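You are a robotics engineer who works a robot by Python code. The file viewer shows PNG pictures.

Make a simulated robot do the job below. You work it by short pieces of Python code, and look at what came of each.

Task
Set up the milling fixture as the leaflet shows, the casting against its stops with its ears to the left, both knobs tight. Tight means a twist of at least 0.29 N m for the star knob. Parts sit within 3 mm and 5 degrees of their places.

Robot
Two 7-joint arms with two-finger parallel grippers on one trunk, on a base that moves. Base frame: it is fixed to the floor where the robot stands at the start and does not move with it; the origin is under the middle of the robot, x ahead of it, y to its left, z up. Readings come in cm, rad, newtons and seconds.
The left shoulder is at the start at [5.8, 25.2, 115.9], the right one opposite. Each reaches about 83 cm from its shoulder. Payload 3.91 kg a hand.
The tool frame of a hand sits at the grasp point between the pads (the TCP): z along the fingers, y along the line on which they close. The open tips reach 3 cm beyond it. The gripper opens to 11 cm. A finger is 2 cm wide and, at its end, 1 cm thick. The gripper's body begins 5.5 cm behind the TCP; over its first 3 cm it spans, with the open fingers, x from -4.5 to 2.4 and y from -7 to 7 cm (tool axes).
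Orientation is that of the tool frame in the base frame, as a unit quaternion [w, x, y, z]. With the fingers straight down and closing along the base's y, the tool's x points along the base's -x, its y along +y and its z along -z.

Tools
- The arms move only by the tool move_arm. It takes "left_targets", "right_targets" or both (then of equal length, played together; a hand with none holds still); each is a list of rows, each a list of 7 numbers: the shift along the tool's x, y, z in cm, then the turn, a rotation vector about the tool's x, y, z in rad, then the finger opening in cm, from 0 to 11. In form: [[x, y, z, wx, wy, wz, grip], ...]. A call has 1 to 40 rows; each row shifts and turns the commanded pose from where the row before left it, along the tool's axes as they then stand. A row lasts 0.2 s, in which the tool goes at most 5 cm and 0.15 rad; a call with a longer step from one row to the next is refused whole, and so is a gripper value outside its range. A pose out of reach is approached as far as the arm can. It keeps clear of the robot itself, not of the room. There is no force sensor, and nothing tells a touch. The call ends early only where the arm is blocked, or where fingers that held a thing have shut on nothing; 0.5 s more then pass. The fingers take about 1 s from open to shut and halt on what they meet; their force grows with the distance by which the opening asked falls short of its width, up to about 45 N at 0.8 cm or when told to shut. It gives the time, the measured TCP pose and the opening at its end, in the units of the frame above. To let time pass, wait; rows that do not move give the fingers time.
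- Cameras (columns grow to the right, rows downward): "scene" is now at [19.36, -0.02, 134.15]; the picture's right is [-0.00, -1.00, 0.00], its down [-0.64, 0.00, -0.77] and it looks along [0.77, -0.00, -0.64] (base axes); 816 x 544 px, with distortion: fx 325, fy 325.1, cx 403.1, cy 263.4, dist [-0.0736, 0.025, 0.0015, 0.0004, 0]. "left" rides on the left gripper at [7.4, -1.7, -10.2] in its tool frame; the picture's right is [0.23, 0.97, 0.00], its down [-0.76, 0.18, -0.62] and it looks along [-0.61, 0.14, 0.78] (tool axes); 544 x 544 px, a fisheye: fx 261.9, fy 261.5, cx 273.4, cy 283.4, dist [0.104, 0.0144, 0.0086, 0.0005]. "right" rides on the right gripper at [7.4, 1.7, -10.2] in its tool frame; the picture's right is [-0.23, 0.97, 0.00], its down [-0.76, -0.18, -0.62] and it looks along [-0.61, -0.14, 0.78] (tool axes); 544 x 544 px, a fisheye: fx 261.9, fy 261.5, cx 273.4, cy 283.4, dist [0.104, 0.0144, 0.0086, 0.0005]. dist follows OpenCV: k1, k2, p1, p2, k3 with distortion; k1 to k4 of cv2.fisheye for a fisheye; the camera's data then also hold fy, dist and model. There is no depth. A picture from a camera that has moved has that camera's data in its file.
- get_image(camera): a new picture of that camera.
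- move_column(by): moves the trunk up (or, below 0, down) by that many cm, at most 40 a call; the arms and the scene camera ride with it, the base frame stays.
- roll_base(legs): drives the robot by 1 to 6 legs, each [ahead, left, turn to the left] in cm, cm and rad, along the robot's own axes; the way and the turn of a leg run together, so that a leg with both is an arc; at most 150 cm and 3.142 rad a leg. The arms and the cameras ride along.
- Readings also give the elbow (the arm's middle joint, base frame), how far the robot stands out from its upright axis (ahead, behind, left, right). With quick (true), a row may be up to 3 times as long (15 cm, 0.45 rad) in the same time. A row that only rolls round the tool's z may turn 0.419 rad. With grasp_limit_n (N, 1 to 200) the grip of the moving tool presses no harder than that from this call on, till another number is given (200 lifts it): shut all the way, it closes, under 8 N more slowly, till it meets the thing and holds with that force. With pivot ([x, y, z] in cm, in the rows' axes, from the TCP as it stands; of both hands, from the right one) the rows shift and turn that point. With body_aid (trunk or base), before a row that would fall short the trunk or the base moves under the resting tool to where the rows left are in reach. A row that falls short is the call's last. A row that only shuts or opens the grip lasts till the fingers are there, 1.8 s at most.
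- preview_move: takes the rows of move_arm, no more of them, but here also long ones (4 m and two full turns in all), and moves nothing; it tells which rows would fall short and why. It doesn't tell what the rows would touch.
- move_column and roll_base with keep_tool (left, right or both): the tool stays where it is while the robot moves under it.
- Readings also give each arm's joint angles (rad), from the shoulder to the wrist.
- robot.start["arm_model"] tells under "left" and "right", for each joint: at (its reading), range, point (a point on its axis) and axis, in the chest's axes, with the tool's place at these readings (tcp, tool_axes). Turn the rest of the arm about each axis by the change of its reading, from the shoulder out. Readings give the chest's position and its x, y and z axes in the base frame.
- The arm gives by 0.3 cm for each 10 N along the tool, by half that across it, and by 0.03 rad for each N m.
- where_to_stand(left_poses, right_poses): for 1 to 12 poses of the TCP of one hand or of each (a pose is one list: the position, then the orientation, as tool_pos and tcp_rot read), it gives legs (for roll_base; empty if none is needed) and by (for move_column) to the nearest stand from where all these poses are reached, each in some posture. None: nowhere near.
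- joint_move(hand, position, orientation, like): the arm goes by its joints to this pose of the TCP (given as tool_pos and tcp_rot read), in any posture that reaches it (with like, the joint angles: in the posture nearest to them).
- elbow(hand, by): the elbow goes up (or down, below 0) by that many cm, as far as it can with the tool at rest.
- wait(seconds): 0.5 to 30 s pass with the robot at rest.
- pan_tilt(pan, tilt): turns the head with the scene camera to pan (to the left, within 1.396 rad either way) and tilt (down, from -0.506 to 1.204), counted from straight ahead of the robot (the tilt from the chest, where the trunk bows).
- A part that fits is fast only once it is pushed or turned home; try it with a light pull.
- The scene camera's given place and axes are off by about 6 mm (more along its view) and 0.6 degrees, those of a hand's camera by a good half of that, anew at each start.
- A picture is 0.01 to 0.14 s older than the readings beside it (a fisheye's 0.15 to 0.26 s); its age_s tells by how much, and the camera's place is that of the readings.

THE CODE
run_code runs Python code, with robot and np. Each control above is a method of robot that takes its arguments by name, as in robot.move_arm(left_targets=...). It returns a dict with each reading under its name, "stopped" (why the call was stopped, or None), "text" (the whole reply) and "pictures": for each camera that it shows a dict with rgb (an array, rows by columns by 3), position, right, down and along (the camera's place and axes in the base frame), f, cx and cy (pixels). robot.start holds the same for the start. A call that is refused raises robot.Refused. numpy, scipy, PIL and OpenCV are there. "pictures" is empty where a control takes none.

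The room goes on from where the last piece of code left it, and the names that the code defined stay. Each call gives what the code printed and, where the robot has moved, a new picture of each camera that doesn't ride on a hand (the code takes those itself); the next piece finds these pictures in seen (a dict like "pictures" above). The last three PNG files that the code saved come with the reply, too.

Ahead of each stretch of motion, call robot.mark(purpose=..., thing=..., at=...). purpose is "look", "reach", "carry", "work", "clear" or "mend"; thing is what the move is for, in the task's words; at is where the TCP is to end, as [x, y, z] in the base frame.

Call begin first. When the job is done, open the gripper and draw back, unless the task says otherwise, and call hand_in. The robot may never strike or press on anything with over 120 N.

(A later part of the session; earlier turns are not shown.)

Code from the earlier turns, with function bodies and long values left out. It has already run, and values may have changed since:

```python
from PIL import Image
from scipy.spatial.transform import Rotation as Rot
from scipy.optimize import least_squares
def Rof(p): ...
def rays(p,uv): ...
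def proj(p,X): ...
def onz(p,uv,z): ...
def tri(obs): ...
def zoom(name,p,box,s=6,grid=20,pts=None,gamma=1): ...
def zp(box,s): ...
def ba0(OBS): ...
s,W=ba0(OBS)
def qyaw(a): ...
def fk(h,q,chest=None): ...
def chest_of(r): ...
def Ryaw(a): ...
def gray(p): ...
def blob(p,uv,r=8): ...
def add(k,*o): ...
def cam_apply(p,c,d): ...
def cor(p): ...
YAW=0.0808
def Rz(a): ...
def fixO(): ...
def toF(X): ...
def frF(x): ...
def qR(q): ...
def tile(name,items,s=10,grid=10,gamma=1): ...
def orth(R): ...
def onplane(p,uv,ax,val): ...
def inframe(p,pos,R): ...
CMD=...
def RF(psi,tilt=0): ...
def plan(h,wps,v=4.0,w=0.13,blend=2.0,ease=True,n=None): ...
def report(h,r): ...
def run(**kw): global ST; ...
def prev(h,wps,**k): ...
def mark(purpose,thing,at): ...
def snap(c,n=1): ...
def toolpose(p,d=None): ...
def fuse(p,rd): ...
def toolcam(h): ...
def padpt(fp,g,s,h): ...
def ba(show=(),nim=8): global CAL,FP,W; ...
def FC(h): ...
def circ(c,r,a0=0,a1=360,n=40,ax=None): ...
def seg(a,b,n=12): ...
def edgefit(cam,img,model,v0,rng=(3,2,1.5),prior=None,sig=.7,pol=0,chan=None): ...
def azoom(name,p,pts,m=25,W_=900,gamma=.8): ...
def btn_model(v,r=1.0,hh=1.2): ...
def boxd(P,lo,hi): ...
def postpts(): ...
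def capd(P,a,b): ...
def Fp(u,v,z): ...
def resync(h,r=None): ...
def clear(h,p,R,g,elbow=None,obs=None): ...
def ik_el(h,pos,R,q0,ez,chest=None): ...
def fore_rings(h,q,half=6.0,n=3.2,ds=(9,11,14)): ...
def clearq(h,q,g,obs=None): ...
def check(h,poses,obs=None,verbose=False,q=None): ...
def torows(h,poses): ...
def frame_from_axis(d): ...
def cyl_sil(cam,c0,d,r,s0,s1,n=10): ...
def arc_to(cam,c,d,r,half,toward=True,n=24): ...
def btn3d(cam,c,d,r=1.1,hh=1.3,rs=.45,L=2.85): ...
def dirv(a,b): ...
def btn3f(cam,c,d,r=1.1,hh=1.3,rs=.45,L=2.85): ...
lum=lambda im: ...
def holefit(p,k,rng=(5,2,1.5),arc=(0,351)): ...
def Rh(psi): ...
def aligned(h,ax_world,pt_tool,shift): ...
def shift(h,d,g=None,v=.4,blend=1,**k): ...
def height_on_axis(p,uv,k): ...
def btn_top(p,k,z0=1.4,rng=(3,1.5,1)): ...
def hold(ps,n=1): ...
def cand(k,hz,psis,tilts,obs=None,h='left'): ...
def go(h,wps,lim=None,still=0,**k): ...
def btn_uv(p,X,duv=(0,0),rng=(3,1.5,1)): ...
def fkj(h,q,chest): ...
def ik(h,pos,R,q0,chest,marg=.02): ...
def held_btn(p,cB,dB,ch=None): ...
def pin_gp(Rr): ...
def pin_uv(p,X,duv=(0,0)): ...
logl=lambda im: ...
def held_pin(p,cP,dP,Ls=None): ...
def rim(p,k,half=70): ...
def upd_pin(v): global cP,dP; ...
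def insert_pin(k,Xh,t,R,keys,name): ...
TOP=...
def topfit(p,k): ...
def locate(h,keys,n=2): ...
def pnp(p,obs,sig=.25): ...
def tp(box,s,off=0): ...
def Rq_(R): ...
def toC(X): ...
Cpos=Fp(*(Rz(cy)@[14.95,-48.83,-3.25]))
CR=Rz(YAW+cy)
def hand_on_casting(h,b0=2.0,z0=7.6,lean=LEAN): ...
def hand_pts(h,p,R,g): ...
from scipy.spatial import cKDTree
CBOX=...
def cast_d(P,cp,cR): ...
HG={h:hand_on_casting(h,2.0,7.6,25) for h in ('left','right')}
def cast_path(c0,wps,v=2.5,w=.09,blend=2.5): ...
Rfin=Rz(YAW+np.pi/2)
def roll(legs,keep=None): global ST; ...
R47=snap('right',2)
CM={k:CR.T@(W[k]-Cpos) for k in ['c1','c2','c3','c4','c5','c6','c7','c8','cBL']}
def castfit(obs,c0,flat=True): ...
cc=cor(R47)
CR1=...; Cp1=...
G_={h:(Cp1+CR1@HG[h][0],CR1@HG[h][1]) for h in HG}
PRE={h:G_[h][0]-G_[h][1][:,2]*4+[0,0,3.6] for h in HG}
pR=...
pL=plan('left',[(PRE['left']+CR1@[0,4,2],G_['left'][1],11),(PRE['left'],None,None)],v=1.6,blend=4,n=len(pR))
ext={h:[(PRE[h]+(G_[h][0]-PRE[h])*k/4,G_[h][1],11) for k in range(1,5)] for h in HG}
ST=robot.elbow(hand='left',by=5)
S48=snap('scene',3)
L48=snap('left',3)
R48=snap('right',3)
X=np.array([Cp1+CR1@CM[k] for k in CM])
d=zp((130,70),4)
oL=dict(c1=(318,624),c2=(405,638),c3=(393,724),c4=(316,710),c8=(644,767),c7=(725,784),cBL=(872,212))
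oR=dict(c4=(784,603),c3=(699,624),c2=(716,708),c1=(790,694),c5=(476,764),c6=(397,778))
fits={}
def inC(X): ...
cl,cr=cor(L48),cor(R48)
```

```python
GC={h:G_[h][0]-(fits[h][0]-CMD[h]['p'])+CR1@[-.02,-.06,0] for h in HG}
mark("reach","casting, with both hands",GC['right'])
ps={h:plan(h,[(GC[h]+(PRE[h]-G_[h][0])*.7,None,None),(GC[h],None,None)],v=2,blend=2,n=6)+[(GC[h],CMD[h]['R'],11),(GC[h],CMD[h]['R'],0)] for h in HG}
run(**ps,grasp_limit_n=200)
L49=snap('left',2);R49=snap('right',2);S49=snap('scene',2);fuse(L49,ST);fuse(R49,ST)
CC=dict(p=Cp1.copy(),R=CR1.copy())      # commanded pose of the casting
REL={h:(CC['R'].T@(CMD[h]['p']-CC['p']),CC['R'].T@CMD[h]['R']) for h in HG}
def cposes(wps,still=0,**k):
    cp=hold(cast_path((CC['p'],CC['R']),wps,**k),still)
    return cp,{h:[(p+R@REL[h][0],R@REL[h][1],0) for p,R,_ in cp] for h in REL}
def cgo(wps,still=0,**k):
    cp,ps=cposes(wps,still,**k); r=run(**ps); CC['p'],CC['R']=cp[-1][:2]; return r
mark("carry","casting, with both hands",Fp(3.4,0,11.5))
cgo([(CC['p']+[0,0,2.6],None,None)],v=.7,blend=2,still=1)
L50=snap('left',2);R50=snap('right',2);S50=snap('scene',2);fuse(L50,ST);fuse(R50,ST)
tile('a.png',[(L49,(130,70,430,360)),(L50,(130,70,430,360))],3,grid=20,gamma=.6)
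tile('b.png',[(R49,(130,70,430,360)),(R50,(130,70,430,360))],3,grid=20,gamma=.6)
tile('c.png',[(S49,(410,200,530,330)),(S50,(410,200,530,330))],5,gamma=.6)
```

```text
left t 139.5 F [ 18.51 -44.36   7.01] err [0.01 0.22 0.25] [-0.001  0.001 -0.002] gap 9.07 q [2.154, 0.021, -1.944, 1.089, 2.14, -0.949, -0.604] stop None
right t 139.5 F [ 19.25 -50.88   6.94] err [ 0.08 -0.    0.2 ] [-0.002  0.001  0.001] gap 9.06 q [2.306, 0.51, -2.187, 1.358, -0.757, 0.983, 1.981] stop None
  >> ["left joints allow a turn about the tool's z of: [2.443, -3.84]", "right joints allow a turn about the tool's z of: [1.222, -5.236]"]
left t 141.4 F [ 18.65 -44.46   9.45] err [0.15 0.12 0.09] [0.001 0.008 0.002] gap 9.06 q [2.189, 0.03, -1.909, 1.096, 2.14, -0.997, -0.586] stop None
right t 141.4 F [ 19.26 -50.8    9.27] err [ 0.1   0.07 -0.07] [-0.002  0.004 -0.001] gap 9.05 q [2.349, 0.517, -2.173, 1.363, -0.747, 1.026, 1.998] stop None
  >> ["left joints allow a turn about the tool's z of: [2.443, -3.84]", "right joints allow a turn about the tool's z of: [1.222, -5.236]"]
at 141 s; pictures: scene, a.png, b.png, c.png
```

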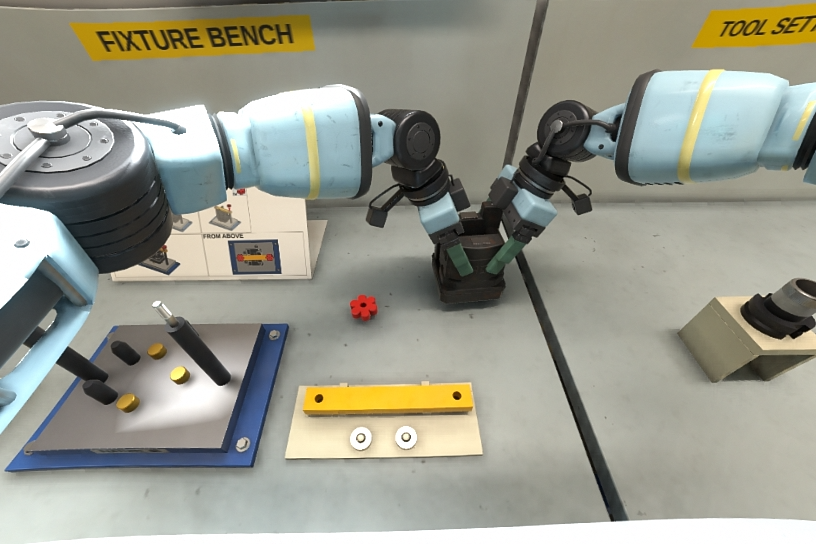

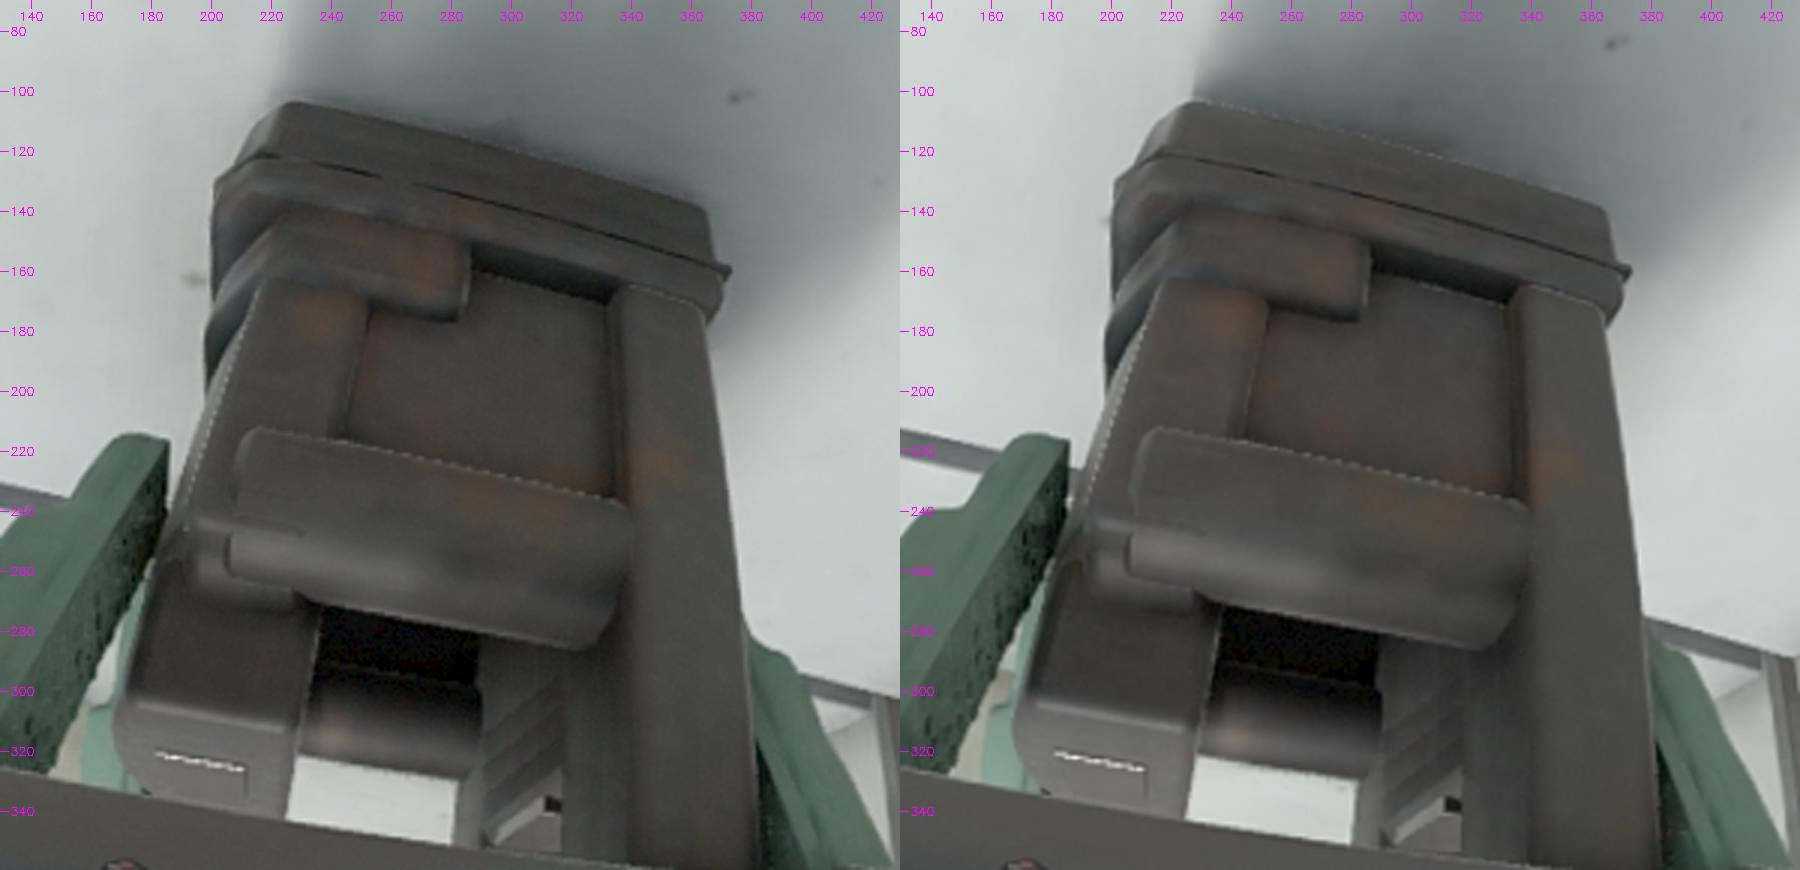

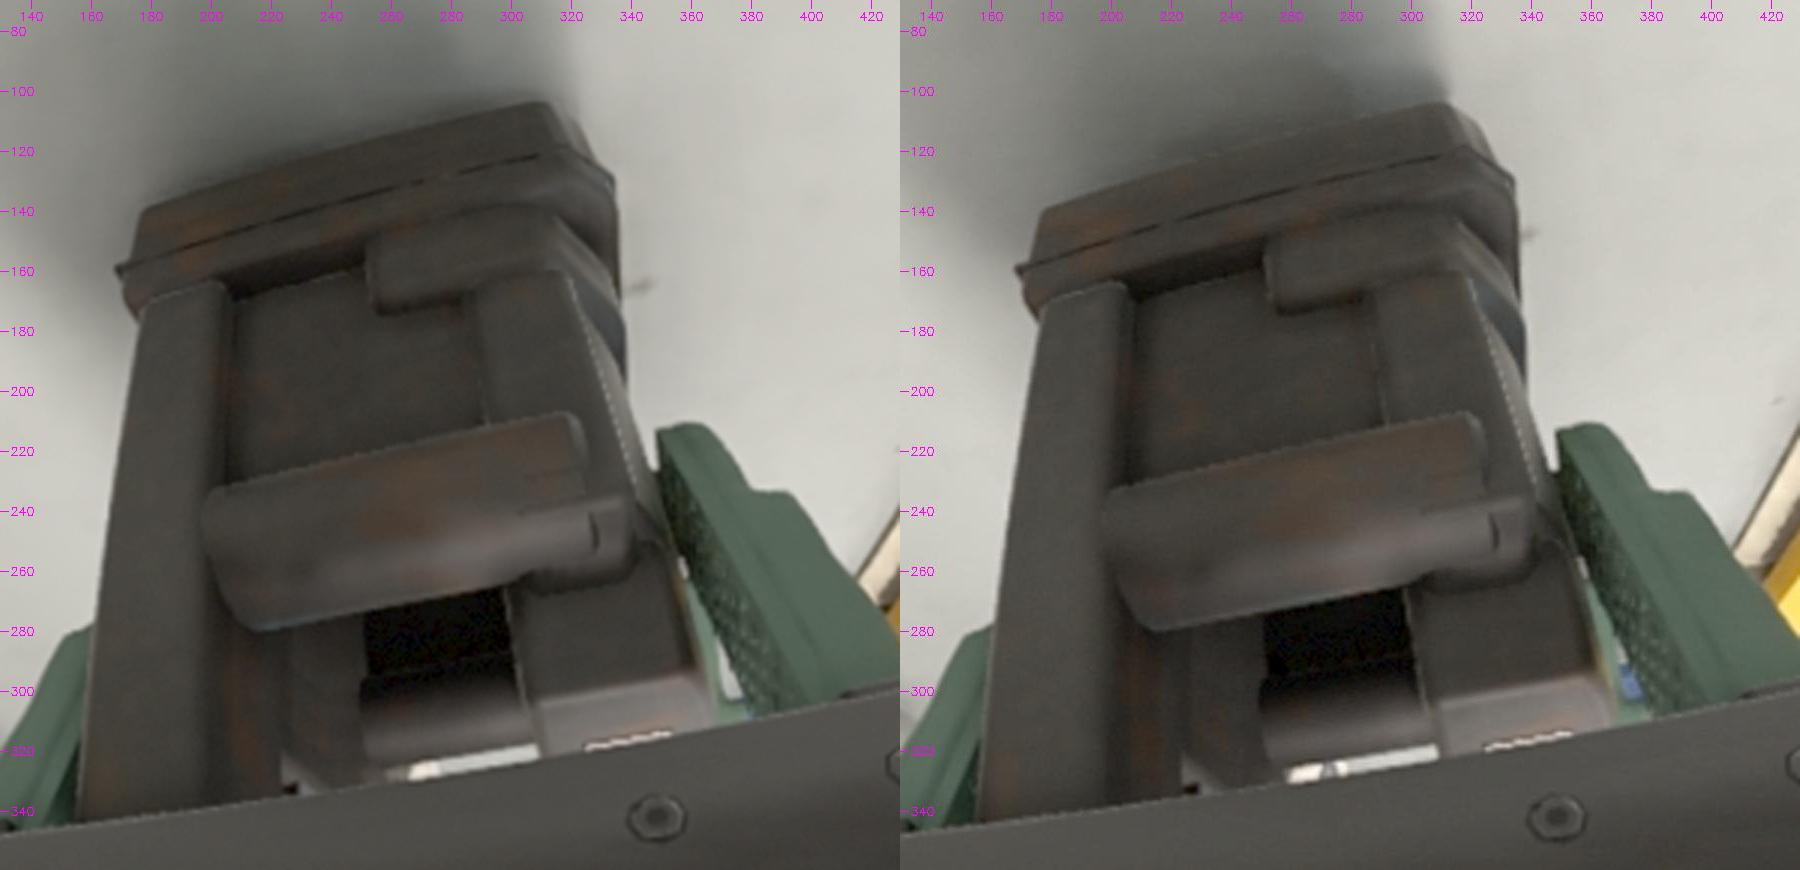

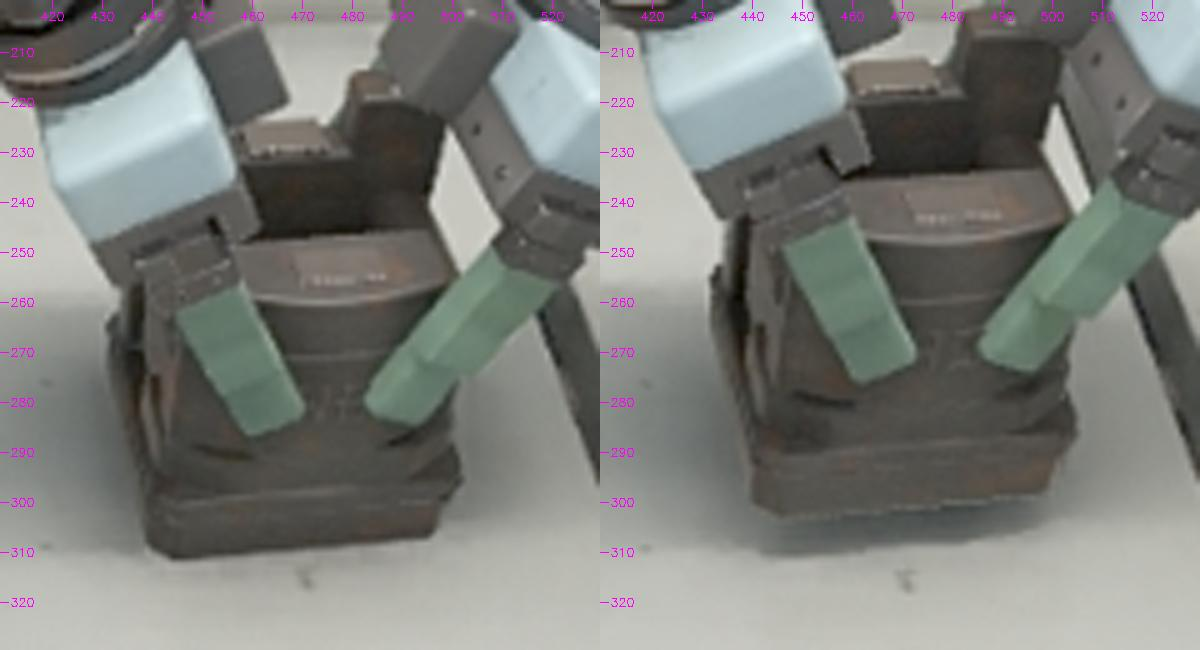

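```python
wps=[(CC['p']+[0,0,3],None,None),(Fp(10,-38.5,6.7),Rfin,None)]
cp,ps=cposes(wps,v=2.2,w=.085,blend=3)
txt=robot.preview_move(left_targets=torows('left',ps['left']),right_targets=torows('right',ps['right']))['text']; print(len(cp),txt)
ml=check('left',ps['left']);mr=check('right',ps['right'])
J={h:fk(h,m_[2],chest_of(ST))[2] for h,m_ in (('left',ml),('right',mr))}; print('arms',capd(seg(J['left'][3],J['left'][5],30),J['right'][3],J['right'][5]).min())
if 'every row is in reach' in txt and ml[0]>2:
    cgo(wps,v=2.2,w=.085,blend=3)
    L51=snap('left',2);R51=snap('right',2);S51=snap('scene',2);fuse(L51,ST);fuse(R51,ST)
    tile('a.png',[(L51,(130,70,430,360)),(R51,(130,70,430,360))],3,grid=20,gamma=.6)
```

```text
22 every row is in reach
22 rows; min clear {'body': 23.4, 'bump': 28.1, 'fing': 27.3, 'cam': 20.4, 'brk': 22.4, 'disc': 25.8, 'wrist': 24.3, 'fore': 6.5} ikerr 0.0 q [ 2.95 -0.1  -2.29  1.85  2.02 -0.76  1.56] elbow [ 52. -24. 142.]
22 rows; min clear {'body': 27.0, 'bump': 30.1, 'fing': 28.5, 'cam': 36.3, 'brk': 34.6, 'disc': 31.4, 'wrist': 33.4, 'fore': 34.9} ikerr 0.0 q [ 2.3   0.04 -1.93  0.95 -0.8   1.77  0.86] elbow [ 67. -66. 125.]
arms 15.24158401804758
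left t 146.1 F [  7.21 -38.61  16.82] err [0.24 0.08 0.11] [0.002 0.003 0.004] gap 9.06 q [2.63, 0.094, -1.979, 1.836, 1.672, -1.148, 1.677] stop None
right t 146.1 F [ 13.55 -38.61  16.61] err [ 0.26 -0.05 -0.08] [-0.     0.016  0.003] gap 9.05 q [2.285, 0.023, -1.927, 0.902, -0.798, 1.796, 0.836] stop None
  >> ["left joints allow a turn about the tool's z of: [4.538, -1.396]", "right joints allow a turn about the tool's z of: [2.443, -3.84]"]
at 146 s; pictures: scene, a.png
```

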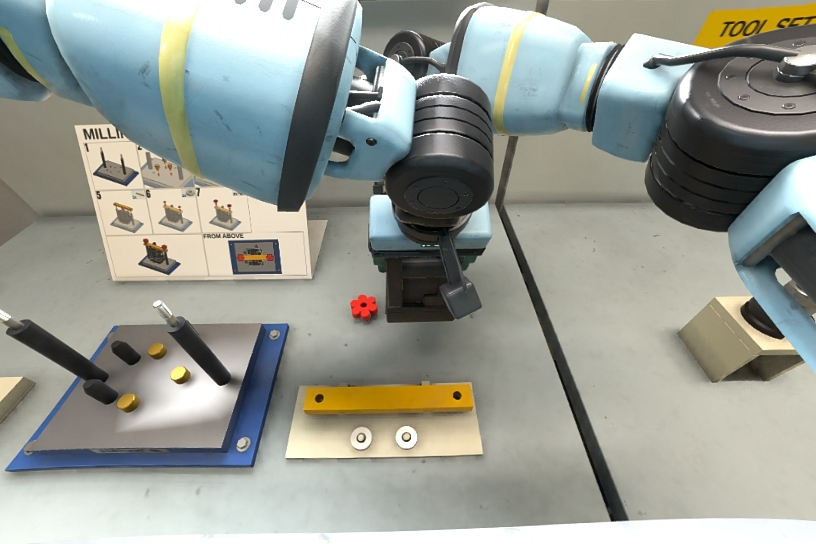

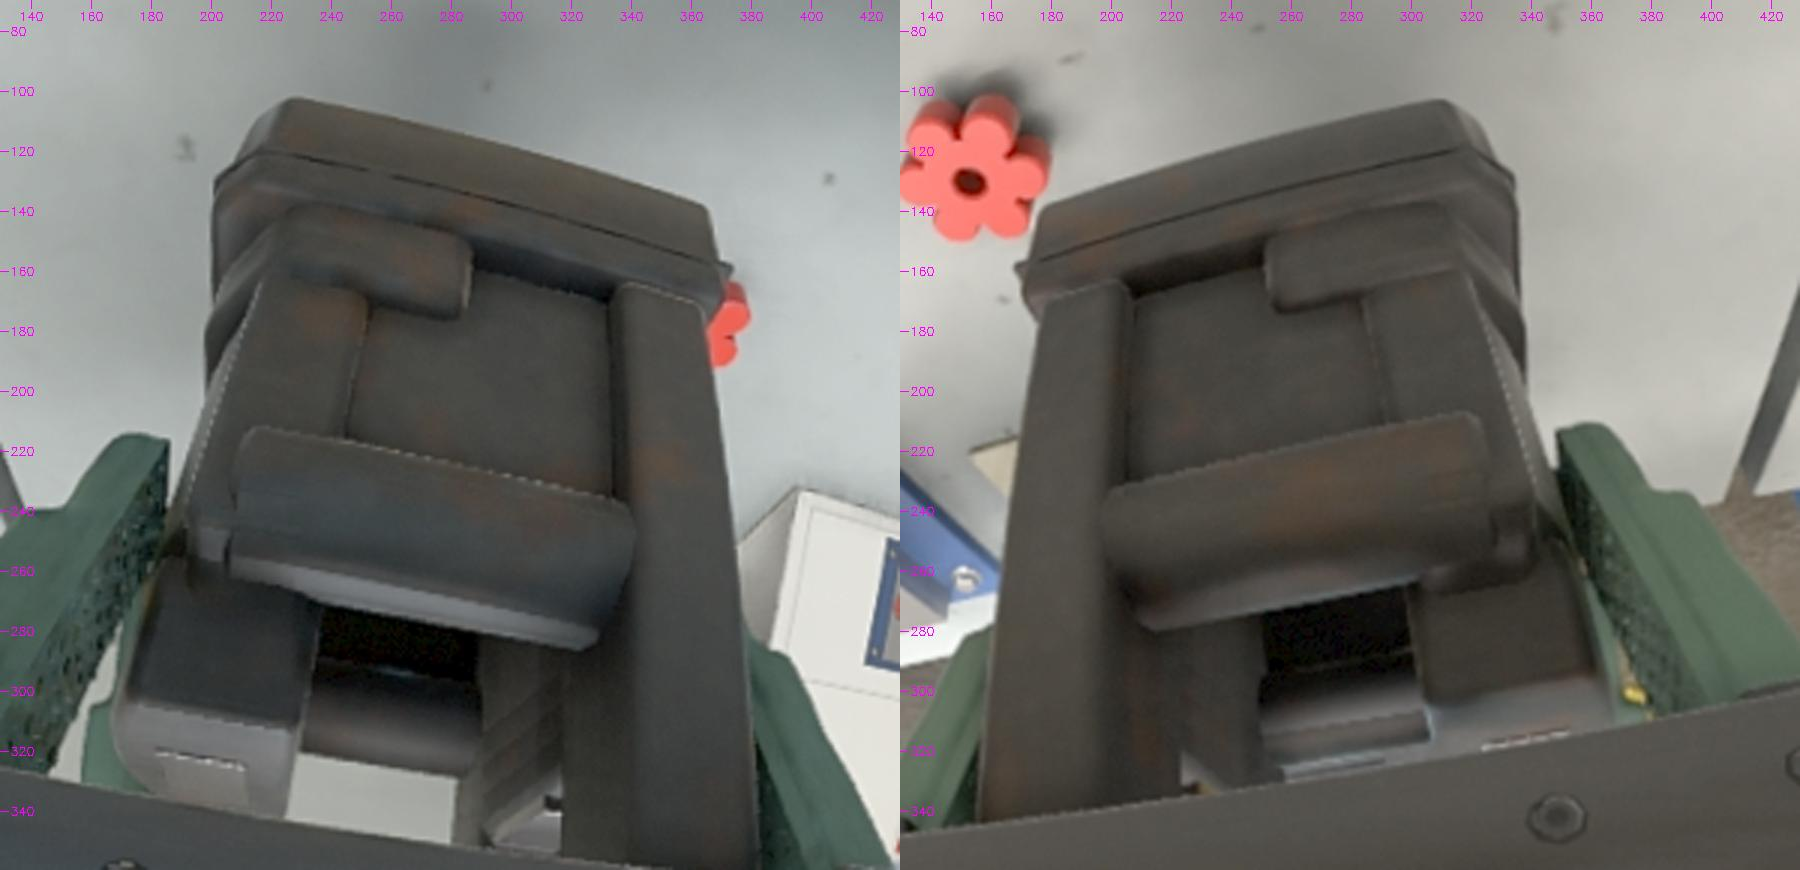

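```python
O=postpts(); dmin=[]
for k in np.linspace(0,38,20):
    Ok=O-np.r_[Rz(.094)@[0,k,0],0]
    dmin.append(min([min(clear(h,CMD[h]['p'],CMD[h]['R'],9.1,None,Ok).values()) for h in HG]+[clearq(h,ST[h+'_joint angles'],9,Ok) for h in HG]+[(cast_d(Ok[:,:3],CC['p'],CC['R'])-Ok[:,3]).min()]))
print(np.round(dmin,1)); assert min(dmin)>1.5
mark("carry","casting, with both hands",Fp(3.4,0,11.5))
before={h:(np.array(ST[h+'_tool_pos']),qR(ST[h+'_tcp_rot'])) for h in HG}; sv={h:dict(CMD[h]) for h in HG}
roll([[0,37.5,0]])
dpsi=np.mean([Rot.from_matrix(qR(ST[h+'_tcp_rot'])@before[h][1].T).as_rotvec()[2] for h in HG]); m0=np.mean([before[h][0] for h in HG],0); m1=np.mean([ST[h+'_tool_pos'] for h in HG],0); m1[2]=m0[2]; print(dpsi,toF(m1))
CC['p']=Rz(dpsi)@(CC['p']-m0)+m1; CC['R']=Rz(dpsi)@CC['R']
for h in HG: CMD[h]=dict(p=CC['p']+CC['R']@REL[h][0],R=CC['R']@REL[h][1],g=0); report(h,ST)
L52=snap('left',2);R52=snap('right',2);S52=snap('scene',2);fuse(L52,ST);fuse(R52,ST)
FX=np.vstack([circ(W[b]+[0,0,z],r) for b,z,r in TOP.values()]+[W[k] for k in ('pFL','pFR','pBL','pBR','bFL','bFR','bBL','bBR')])
zoom('a.png',L52,(0,0,544,380),2,grid=50,gamma=.7,pts=proj(cor(L52),FX));zoom('b.png',R52,(0,0,544,380),2,grid=50,gamma=.7,pts=proj(cor(R52),FX))
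```

```text
[19.9 19.5 18.7 16.9 15.  13.  11.1  9.3  7.5  5.8  4.4  3.4  2.9  2.9  2.9  2.9  2.8  2.8  3.3  4. ]
left t 149.8 F [ 6.87 -0.78 16.81] err [0.14 0.96 0.1 ] [-0.001 -0.002  0.017] gap 9.06 q [2.63, 0.096, -1.979, 1.84, 1.667, -1.147, 1.684] stop None
right t 149.8 F [13.43 -0.71 16.58] err [ 0.36  0.96 -0.11] [-0.004  0.012  0.016] gap 9.05 q [2.286, 0.021, -1.929, 0.904, -0.801, 1.794, 0.836] stop None
[23.44, -7.72, 0.084] []
0.0031974762523982415 [10.15  -0.743 16.711]
left t 149.8 F [ 6.87 -0.78 16.81] err [0.13 0.06 0.1 ] [-0.001 -0.002  0.004] gap 9.06 q [2.63, 0.096, -1.979, 1.84, 1.667, -1.147, 1.684] stop None
right t 149.8 F [13.43 -0.71 16.58] err [ 0.36 -0.02 -0.11] [-0.004  0.012  0.003] gap 9.05 q [2.286, 0.021, -1.929, 0.904, -0.801, 1.794, 0.836] stop None
at 150 s; pictures: scene, a.png, b.png
```

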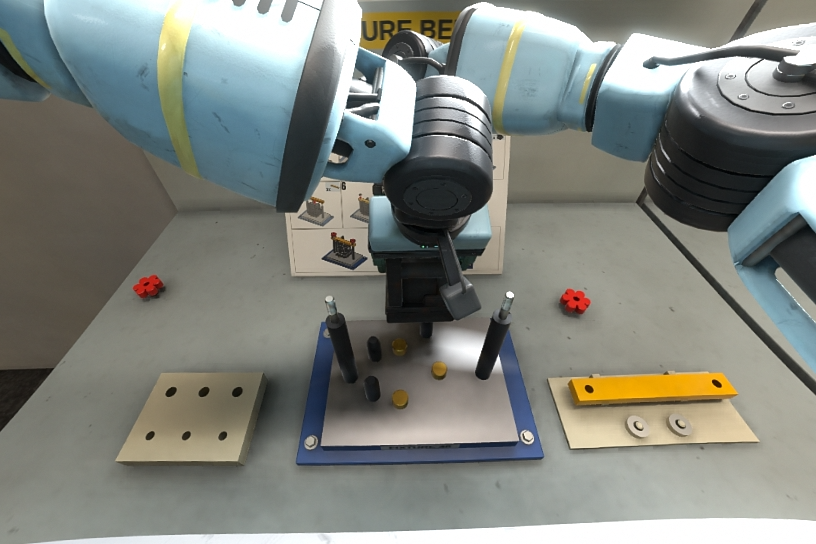

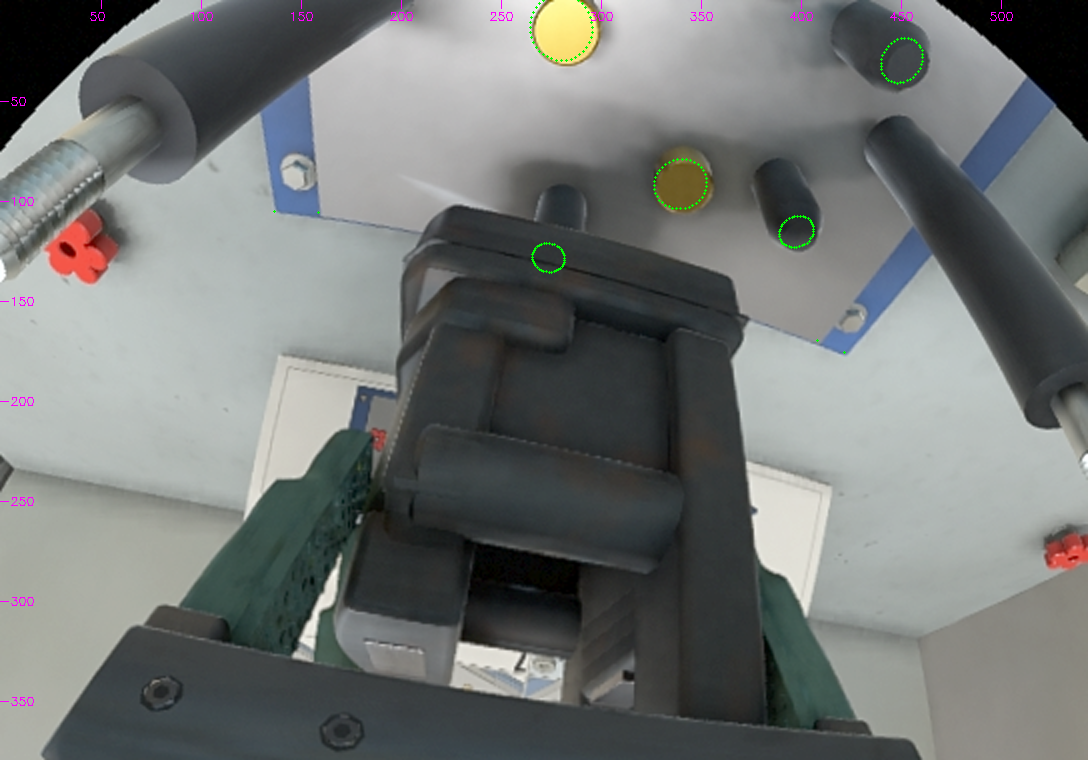

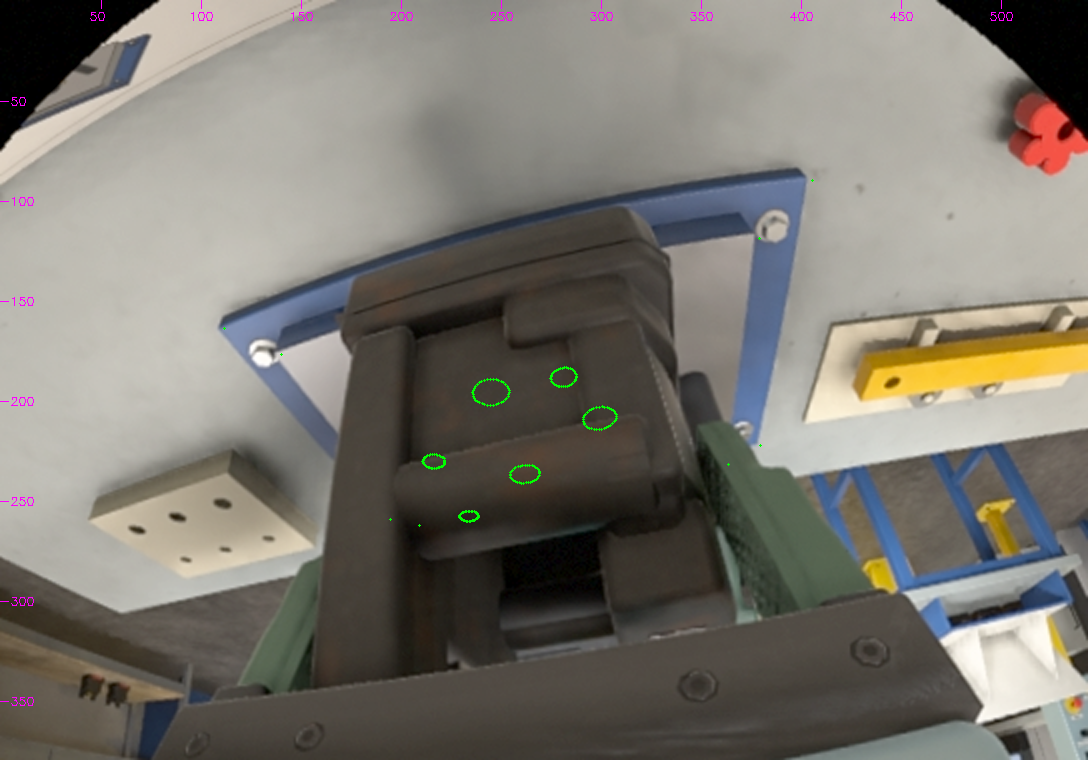

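```python
print(CC)
print(CM)
print(CBOX)
print({k:np.round(toF(v),2) for k,v in W.items()})
```

```text
{'p': array([72.948, -5.892, 96.224]), 'R': array([[-0.084, -0.996,  0.   ],
       [ 0.996, -0.084,  0.   ],
       [ 0.   ,  0.   ,  1.   ]])}
{'c1': array([-3.681,  1.42 , 12.301]), 'c2': array([-2.191,  1.414, 12.31 ]), 'c3': array([-2.21 , -1.398, 12.306]), 'c4': array([-3.682, -1.438, 12.294]), 'c5': array([ 2.75 ,  1.575, 12.306]), 'c6': array([ 4.393,  1.59 , 12.302]), 'c7': array([ 4.414, -1.213, 12.3  ]), 'c8': array([ 2.737, -1.197, 12.296]), 'cBL': array([5.023, 5.669, 2.304])}
[([-5, -5.7, 0], [5.05, 5.7, 2.5]), ([2.6, -5.35, 0], [4.5, 5.35, 12.3]), ([2.6, 2.3, 0], [4.5, 5.35, 14.2]), ([2.6, -5.35, 0], [4.5, -2.3, 14.2]), ([-4.5, -3.4, 0], [-1.5, 3.4, 12.3]), ([-4.2, -5.2, 0], [2.6, 5.2, 10.5])]
{'hA': array([-3.74,  2.38,  0.  ]), 'hB': array([ 4.25,  2.39, -0.  ]), 'hC': array([ 0.25, -3.23,  0.  ]), 'HA': array([-2.75,  6.11,  0.01]), 'HB': array([3.24, 6.1 , 0.  ]), 'HC': array([ 7.1 , -1.83, -0.01]), 'pFL': array([-9.27, 12.51, -0.01]), 'pFR': array([ -9.24, -12.47,  -0.01]), 'bFL': array([-10.72,  15.88,  -2.27]), 'bFR': array([-10.66, -15.93,  -2.29]), 'studL': array([ 0.02,  9.47, 17.76]), 'shL': array([ 0.02,  9.46, 13.85]), 'btn1': array([-7.79, 25.91,  0.34]), 'btn2': array([-7.8 , 30.94,  0.33]), 'btn3': array([-7.8 , 35.95,  0.34]), 'pin1': array([-1.8 , 25.95,  3.48]), 'pin2': array([-1.79, 30.93,  3.48]), 'pin3': array([-1.77, 35.94,  3.47]), 'kFR': array([-10.77,  22.93,  -0.97]), 'kFL': array([-10.76,  38.97,  -0.98]), 'kBR': array([ 1.15, 23.  , -0.96]), 'knobL': array([19.33, 51.36, -0.68]), 'barL': array([ -2.89, -24.17,  -0.09]), 'barR': array([ -2.86, -43.21,  -0.1 ]), 'w1': array([ -7.53, -30.02,  -1.92]), 'w2': array([ -7.53, -36.05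,  -1.93]), 'tFL': array([ -9.69, -20.05,  -2.91]), 'tBL': array([  0.25, -20.09,  -2.91]), 'pBL': array([ 9.67, 12.46, -0.  ]), 'pBR': array([  9.64, -12.47,   0.01]), 'bBL': array([11.1 , 15.93, -2.27]), 'bBR': array([ 11.16, -15.9 ,  -2.17]), 'studR': array([-0.02, -9.46, 17.75]), 'shR': array([-0.02, -9.47, 13.86]), 'knobR': array([ 13.76, -29.09,  -0.83]), 'kBL': array([ 1.2 , 38.92, -0.97]), 'k1': array([-7.79, 25.96, -0.97]), 'kFRb': array([-10.69,  23.11,  -3.44]), 'fall': array([-10.09,  16.75,  -1.7 ]), 'k2': array([-7.78, 30.97, -0.97]), 'k3': array([-7.78, 35.97, -0.97]), 'tFR': array([ -9.64, -46.01,  -2.91]), 'c1': array([ 15.16, -46.31,   9.05]), 'c2': array([ 16.65, -46.2 ,   9.06]), 'c3': array([ 16.86, -49.  ,   9.06]), 'c4': array([ 15.4 , -49.16,   9.04]), 'c5': array([ 21.56, -45.62,   9.06]), 'c7': array([ 23.45, -48.27,   9.05]), 'c8': array([ 21.77, -48.39,   9.05]), 'eL1': array([ 21.4 , -41.9 ,  10.89]), 'eL2': array([ 22.95, -41.8 ,  10.89]), 'eL3': array([ 23.15, -44.48,  10.9 ]), 'eL4': array([ 21.64, -44.65,  10.89]), 'eR1': array([ 21.98, -49.3 ,  10.88]), 'eR2': array([ 23.57, -49.2 ,  10.89]), 'eR4': array([ 22.32, -52.55,  10.88]), 'c6': array([ 23.19, -45.47,   9.05]), 'cBL': array([ 23.48, -41.36,  -0.95])}
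at 150 s; pictures: none, as the robot has not moved
```

```python
print(TOP)
Image.fromarray(np.hstack([L52['rgb'],R52['rgb']])).resize((1632,816),Image.LANCZOS).save('a.png')
zoom('b.png',S52,(200,120,620,460),3)
```

```text
{'tA': ('hA', 1.4, 1.0), 'tB': ('hB', 1.4, 1.0), 'tC': ('hC', 1.4, 1.0), 'tHA': ('HA', 4.5, 0.6), 'tHB': ('HB', 4.5, 0.6), 'tHC': ('HC', 4.5, 0.6)}
at 150 s; pictures: a.png, b.png
```

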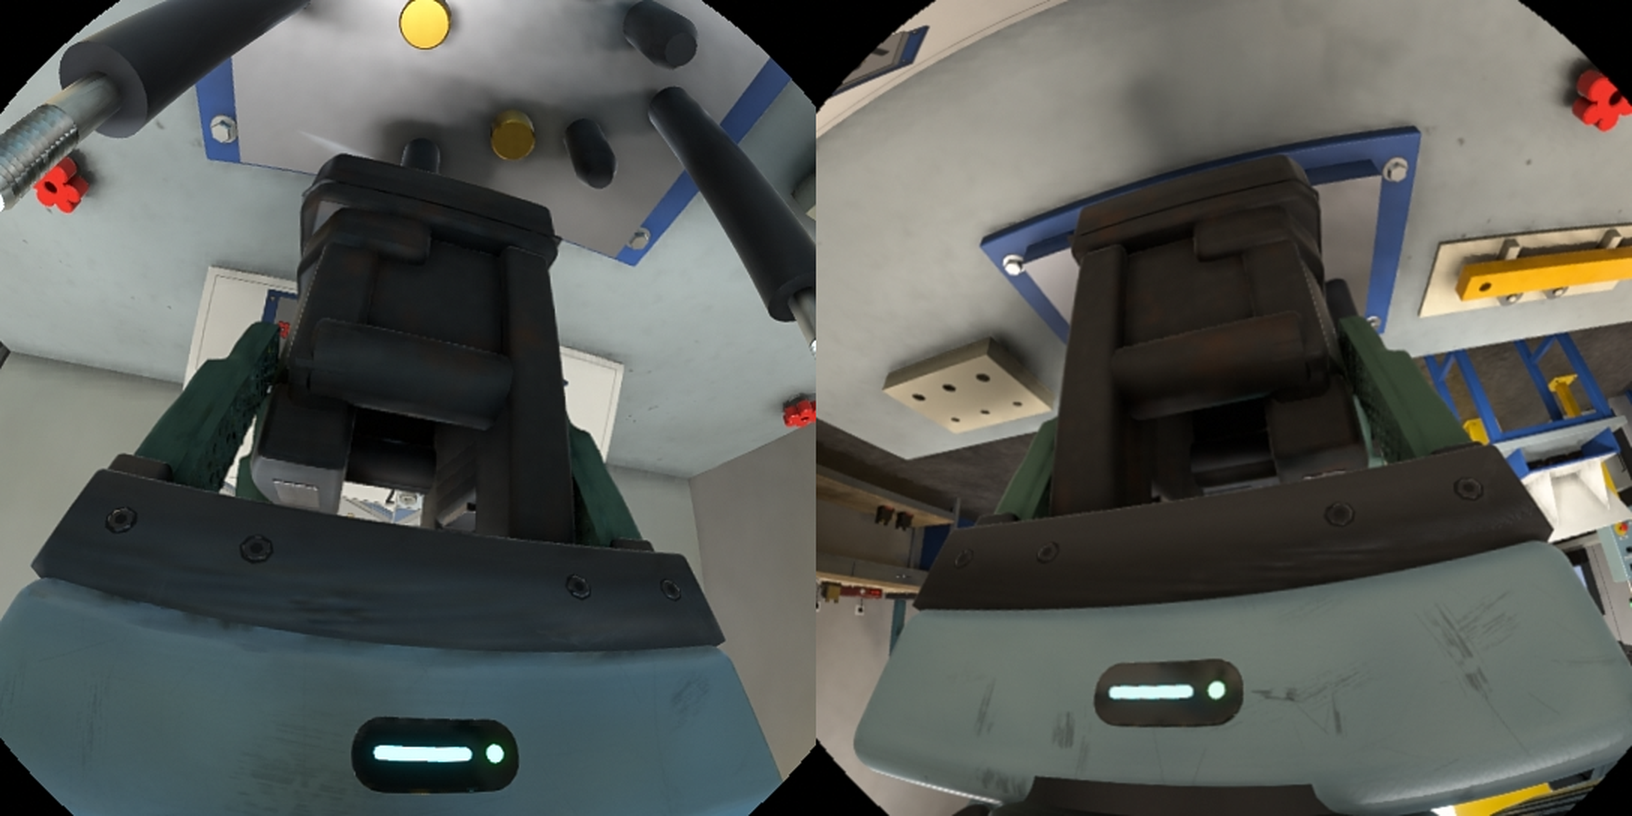

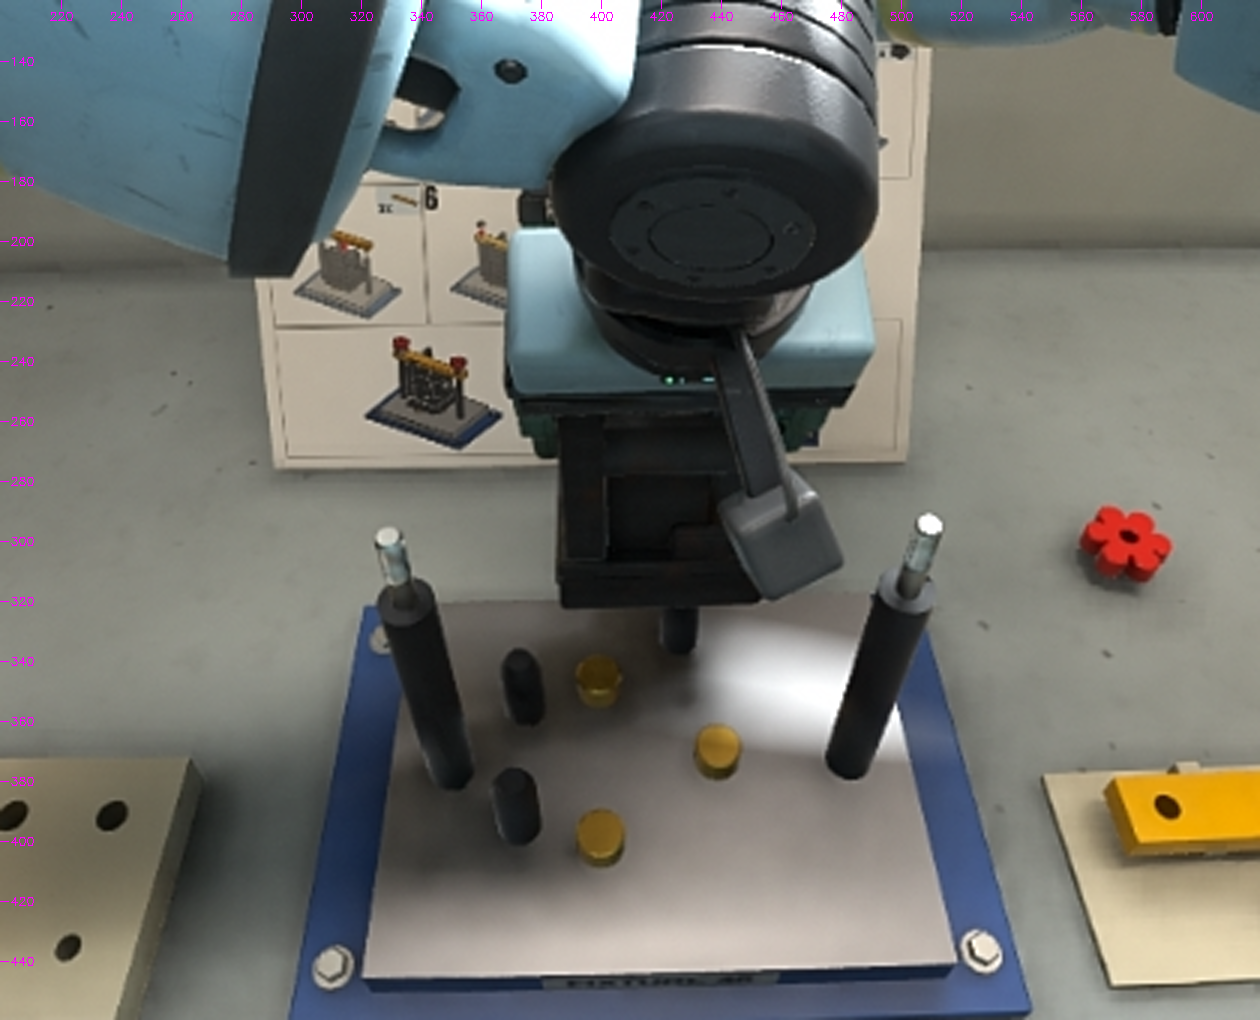

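```python
print(np.round(toF(CC['p']),2), Rot.from_matrix(CC['R']@Rfin.T).as_rotvec())
Rc=Rz(-0.003)@Rfin
cp,ps=cposes([(Fp(-0.5,-0.45,6.5),Rc,None),(Fp(-0.5,-0.45,1.6),Rc,None),(Fp(0.3,0.3,1.6),Rc,None)],v=2.0)
for h in ps: check(h,ps[h],verbose=True)
r=robot.preview_move(left_targets=torows('left',ps['left']),right_targets=torows('right',ps['right'])); print(r['text'])
```

```text
[ 9.77 -0.63  6.7 ] [0.    0.    0.003]
[ 6.3 -0.8 16.7] [ 2.64  0.09 -1.98  1.86  1.66 -1.15  1.7 ] 0.0 [ 55.  21. 135.] ('body', 4.3) 13.1
[ 5.2 -0.8 16.7] [ 2.65  0.09 -1.97  1.89  1.66 -1.15  1.73] 0.0 [ 54.  21. 135.] ('body', 4.0) 13.3
[ 3.4 -0.8 16.6] [ 2.67  0.09 -1.96  1.95  1.66 -1.15  1.79] 0.0 [ 54.  21. 136.] ('body', 4.0) 13.8
[ 1.5 -0.7 16.6] [ 2.69  0.09 -1.94  2.    1.67 -1.15  1.84] 0.0 [ 54.  20. 136.] ('body', 4.6) 14.4
[-0.4 -0.7 16.6] [ 2.71  0.08 -1.92  2.06  1.67 -1.15  1.9 ] 0.0 [ 53.  20. 137.] ('body', 5.3) 15.2
[-2.2 -0.7 16.3] [ 2.72  0.07 -1.91  2.1   1.67 -1.15  1.95] 0.0 [ 53.  20. 137.] ('body', 5.8) 15.7
[-3.2 -0.6 15.4] [ 2.72  0.06 -1.91  2.14  1.65 -1.14  2.  ] 0.0 [ 53.  19. 137.] ('body', 5.6) 15.4
[-3.5 -0.6 13.8] [ 2.7   0.03 -1.94  2.15  1.61 -1.13  2.05] 0.0 [ 53.  19. 137.] ('body', 5.0) 14.4
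[-3.3 -0.4 12.4] [ 2.68  0.02 -1.97  2.16  1.56 -1.11  2.08] 0.0 [ 54.  18. 136.] ('body', 4.5) 13.1
[-3.  -0.1 11.7] [ 2.67  0.03 -1.99  2.16  1.54 -1.1   2.09] 0.0 [ 54.  18. 136.] ('body', 4.4) 12.4
[-2.7  0.1 11.6] [ 2.67  0.03 -2.    2.16  1.54 -1.1   2.08] 0.0 [ 54.  19. 136.] ('body', 4.2) 12.2
11 rows; min clear {'body': 4.0, 'bump': 7.5, 'fing': 6.1, 'cam': 6.6, 'brk': 9.2, 'disc': 8.8, 'wrist': 12.0, 'fore': 12.2} ikerr 0.0 q [ 2.67  0.03 -2.    2.16  1.54 -1.1   2.08] elbow [ 54.  19. 136.]
[12.6 -0.7 16.7] [ 2.3   0.05 -1.92  0.98 -0.8   1.76  0.87] 0.0 [ 63. -28. 125.] ('fing', 11.6) 13.6
[11.5 -0.7 16.7] [ 2.32  0.08 -1.92  1.05 -0.79  1.73  0.91] 0.0 [ 63. -29. 126.] ('fing', 10.8) 14.3
[ 9.8 -0.6 16.6] [ 2.34  0.12 -1.92  1.17 -0.78  1.69  0.97] 0.0 [ 63. -30. 126.] ('fing', 9.4) 14.3
[ 7.8 -0.6 16.6] [ 2.36  0.15 -1.91  1.28 -0.77  1.65  1.02] 0.0 [ 63. -32. 127.] ('fing', 8.2) 14.2
[ 5.9 -0.6 16.5] [ 2.37  0.18 -1.91  1.38 -0.77  1.6   1.08] 0.0 [ 63. -33. 127.] ('fing', 7.2) 13.9
[ 4.2 -0.5 16.3] [ 2.39  0.2  -1.9   1.46 -0.76  1.57  1.12] 0.0 [ 63. -33. 128.] ('fing', 6.6) 13.3
[ 3.1 -0.5 15.4] [ 2.38  0.22 -1.91  1.51 -0.77  1.53  1.15] 0.0 [ 63. -34. 128.] ('body', 5.6) 12.4
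[ 2.8 -0.5 13.8] [ 2.36  0.22 -1.92  1.54 -0.79  1.5   1.15] 0.0 [ 63. -34. 127.] ('body', 4.5) 11.1
[ 3.1 -0.3 12.4] [ 2.34  0.21 -1.94  1.52 -0.8   1.48  1.14] 0.0 [ 63. -34. 126.] ('body', 4.4) 10.2
[ 3.4  0.  11.7] [ 2.32  0.19 -1.94  1.51 -0.81  1.47  1.14] 0.0 [ 64. -33. 126.] ('body', 4.7) 9.7
[ 3.6  0.2 11.6] [ 2.32  0.19 -1.94  1.49 -0.81  1.47  1.13] 0.0 [ 64. -33. 125.] ('body', 4.8) 9.8
11 rows; min clear {'body': 4.4, 'bump': 7.6, 'fing': 6.4, 'cam': 12.5, 'brk': 12.4, 'disc': 9.2, 'wrist': 12.5, 'fore': 9.7} ikerr 0.0 q [ 2.32  0.19 -1.94  1.49 -0.81  1.47  1.13] elbow [ 64. -33. 125.]
every row is in reach
at 150 s; pictures: scene
```

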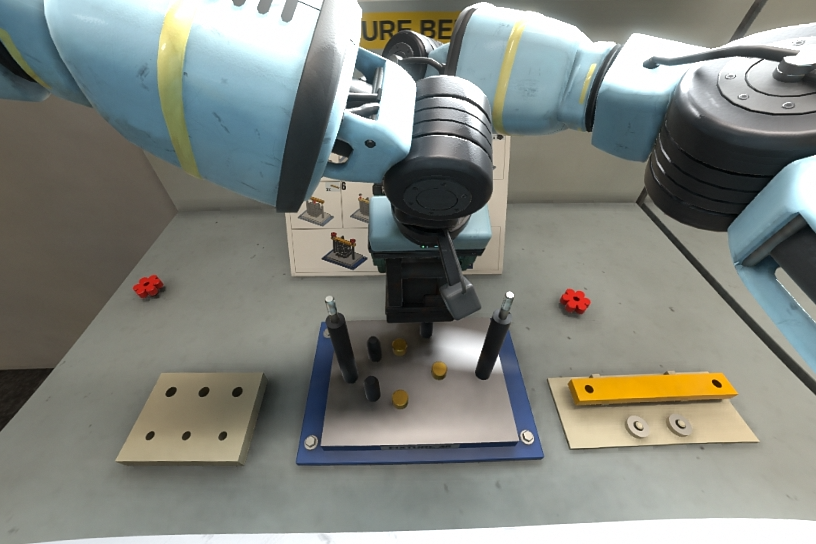

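```python
p=L52; p.pop('d',None); fuse(p,ST)
keys=['pBL','pBR','bBL','bBR','shL','shR']
pts=[proj(cor(p),W[k])[0] for k in keys]+[proj(cor(p),W[TOP[k][0]]+[0,0,TOP[k][1]])[0] for k in ['tB','tC','tHA','tHB']]
print(np.round(pts,1))
def cast_from(p,ref):
    t,R=toolpose(p); t0,R0=toolpose(ref); return t+R@R0.T@(Cp1-t0), R@R0.T@CR1
def cast_edges(cp,cR,zs=(0,2.3),a=(-4.95,5.0),b=(-5.75,5.65),n=14):
    o=[]
    for z in zs:
        c=np.array([[a[0],b[0],z],[a[1],b[0],z],[a[1],b[1],z],[a[0],b[1],z],[a[0],b[0],z]])
        for i in range(4): o+=list(np.linspace(c[i],c[i+1],n))
    return cp+np.array(o)@cR.T
cp_,cR_=cast_from(p,L49); print(toF(cp_),Rot.from_matrix(cR_@Rfin.T).as_rotvec())
zoom('a.png',p,(120,0,480,200),4,pts=np.vstack([pts,proj(cor(p),cast_edges(cp_,cR_))]),gamma=.6)
```

```text
[[408.3 169.8]
 [159.  105.8]
 [421.7 175.8]
 [136.7 105. ]
 [532.9 193.6]
 [ 66.6  56.3]
 [339.8  91.9]
 [280.1  13.8]
 [450.5  30.1]
 [397.8 115.6]]
[10.213 -0.654  6.656] [-0.002  0.003  0.008]
at 150 s; pictures: a.png
```

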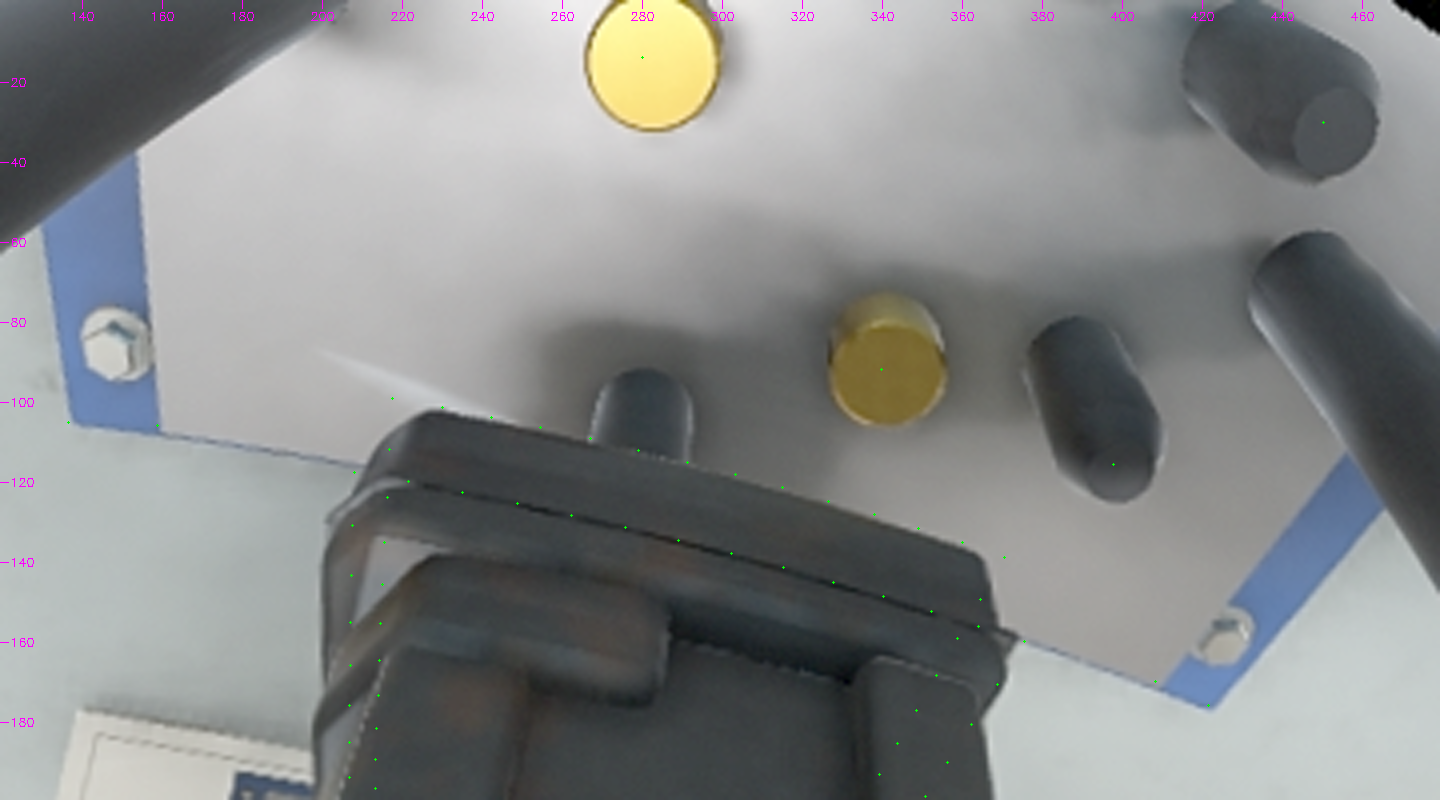

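```python
o=[(W['hB']+[0,0,1.4],(341.3,93.5)),(W['hC']+[0,0,1.4],(282.5,15.3)),(W['HA']+[0,0,4.5],(453,32.5)),(W['HB']+[0,0,4.5],(399.5,118)),('pBR',(159,107)),('bBL',(422,176.8)),('pBL',(408.5,171))]
pnp(p,o,.4)
cp_,cR_=cast_from(p,L49); print(toF(cp_),Rot.from_matrix(cR_@Rfin.T).as_rotvec())
```

```text
pnp [-0.016 -0.156 -0.117  0.001  0.     0.002] [-0.1  0.  -0.7 -0.1 -0.4  0.  -0.1 -0.3  0.7 -0.2  0.3  0.3  0.6  0.2]
[10.177 -0.771  6.536] [-0.002  0.004  0.01 ]
at 150 s; pictures: none, as the robot has not moved
```

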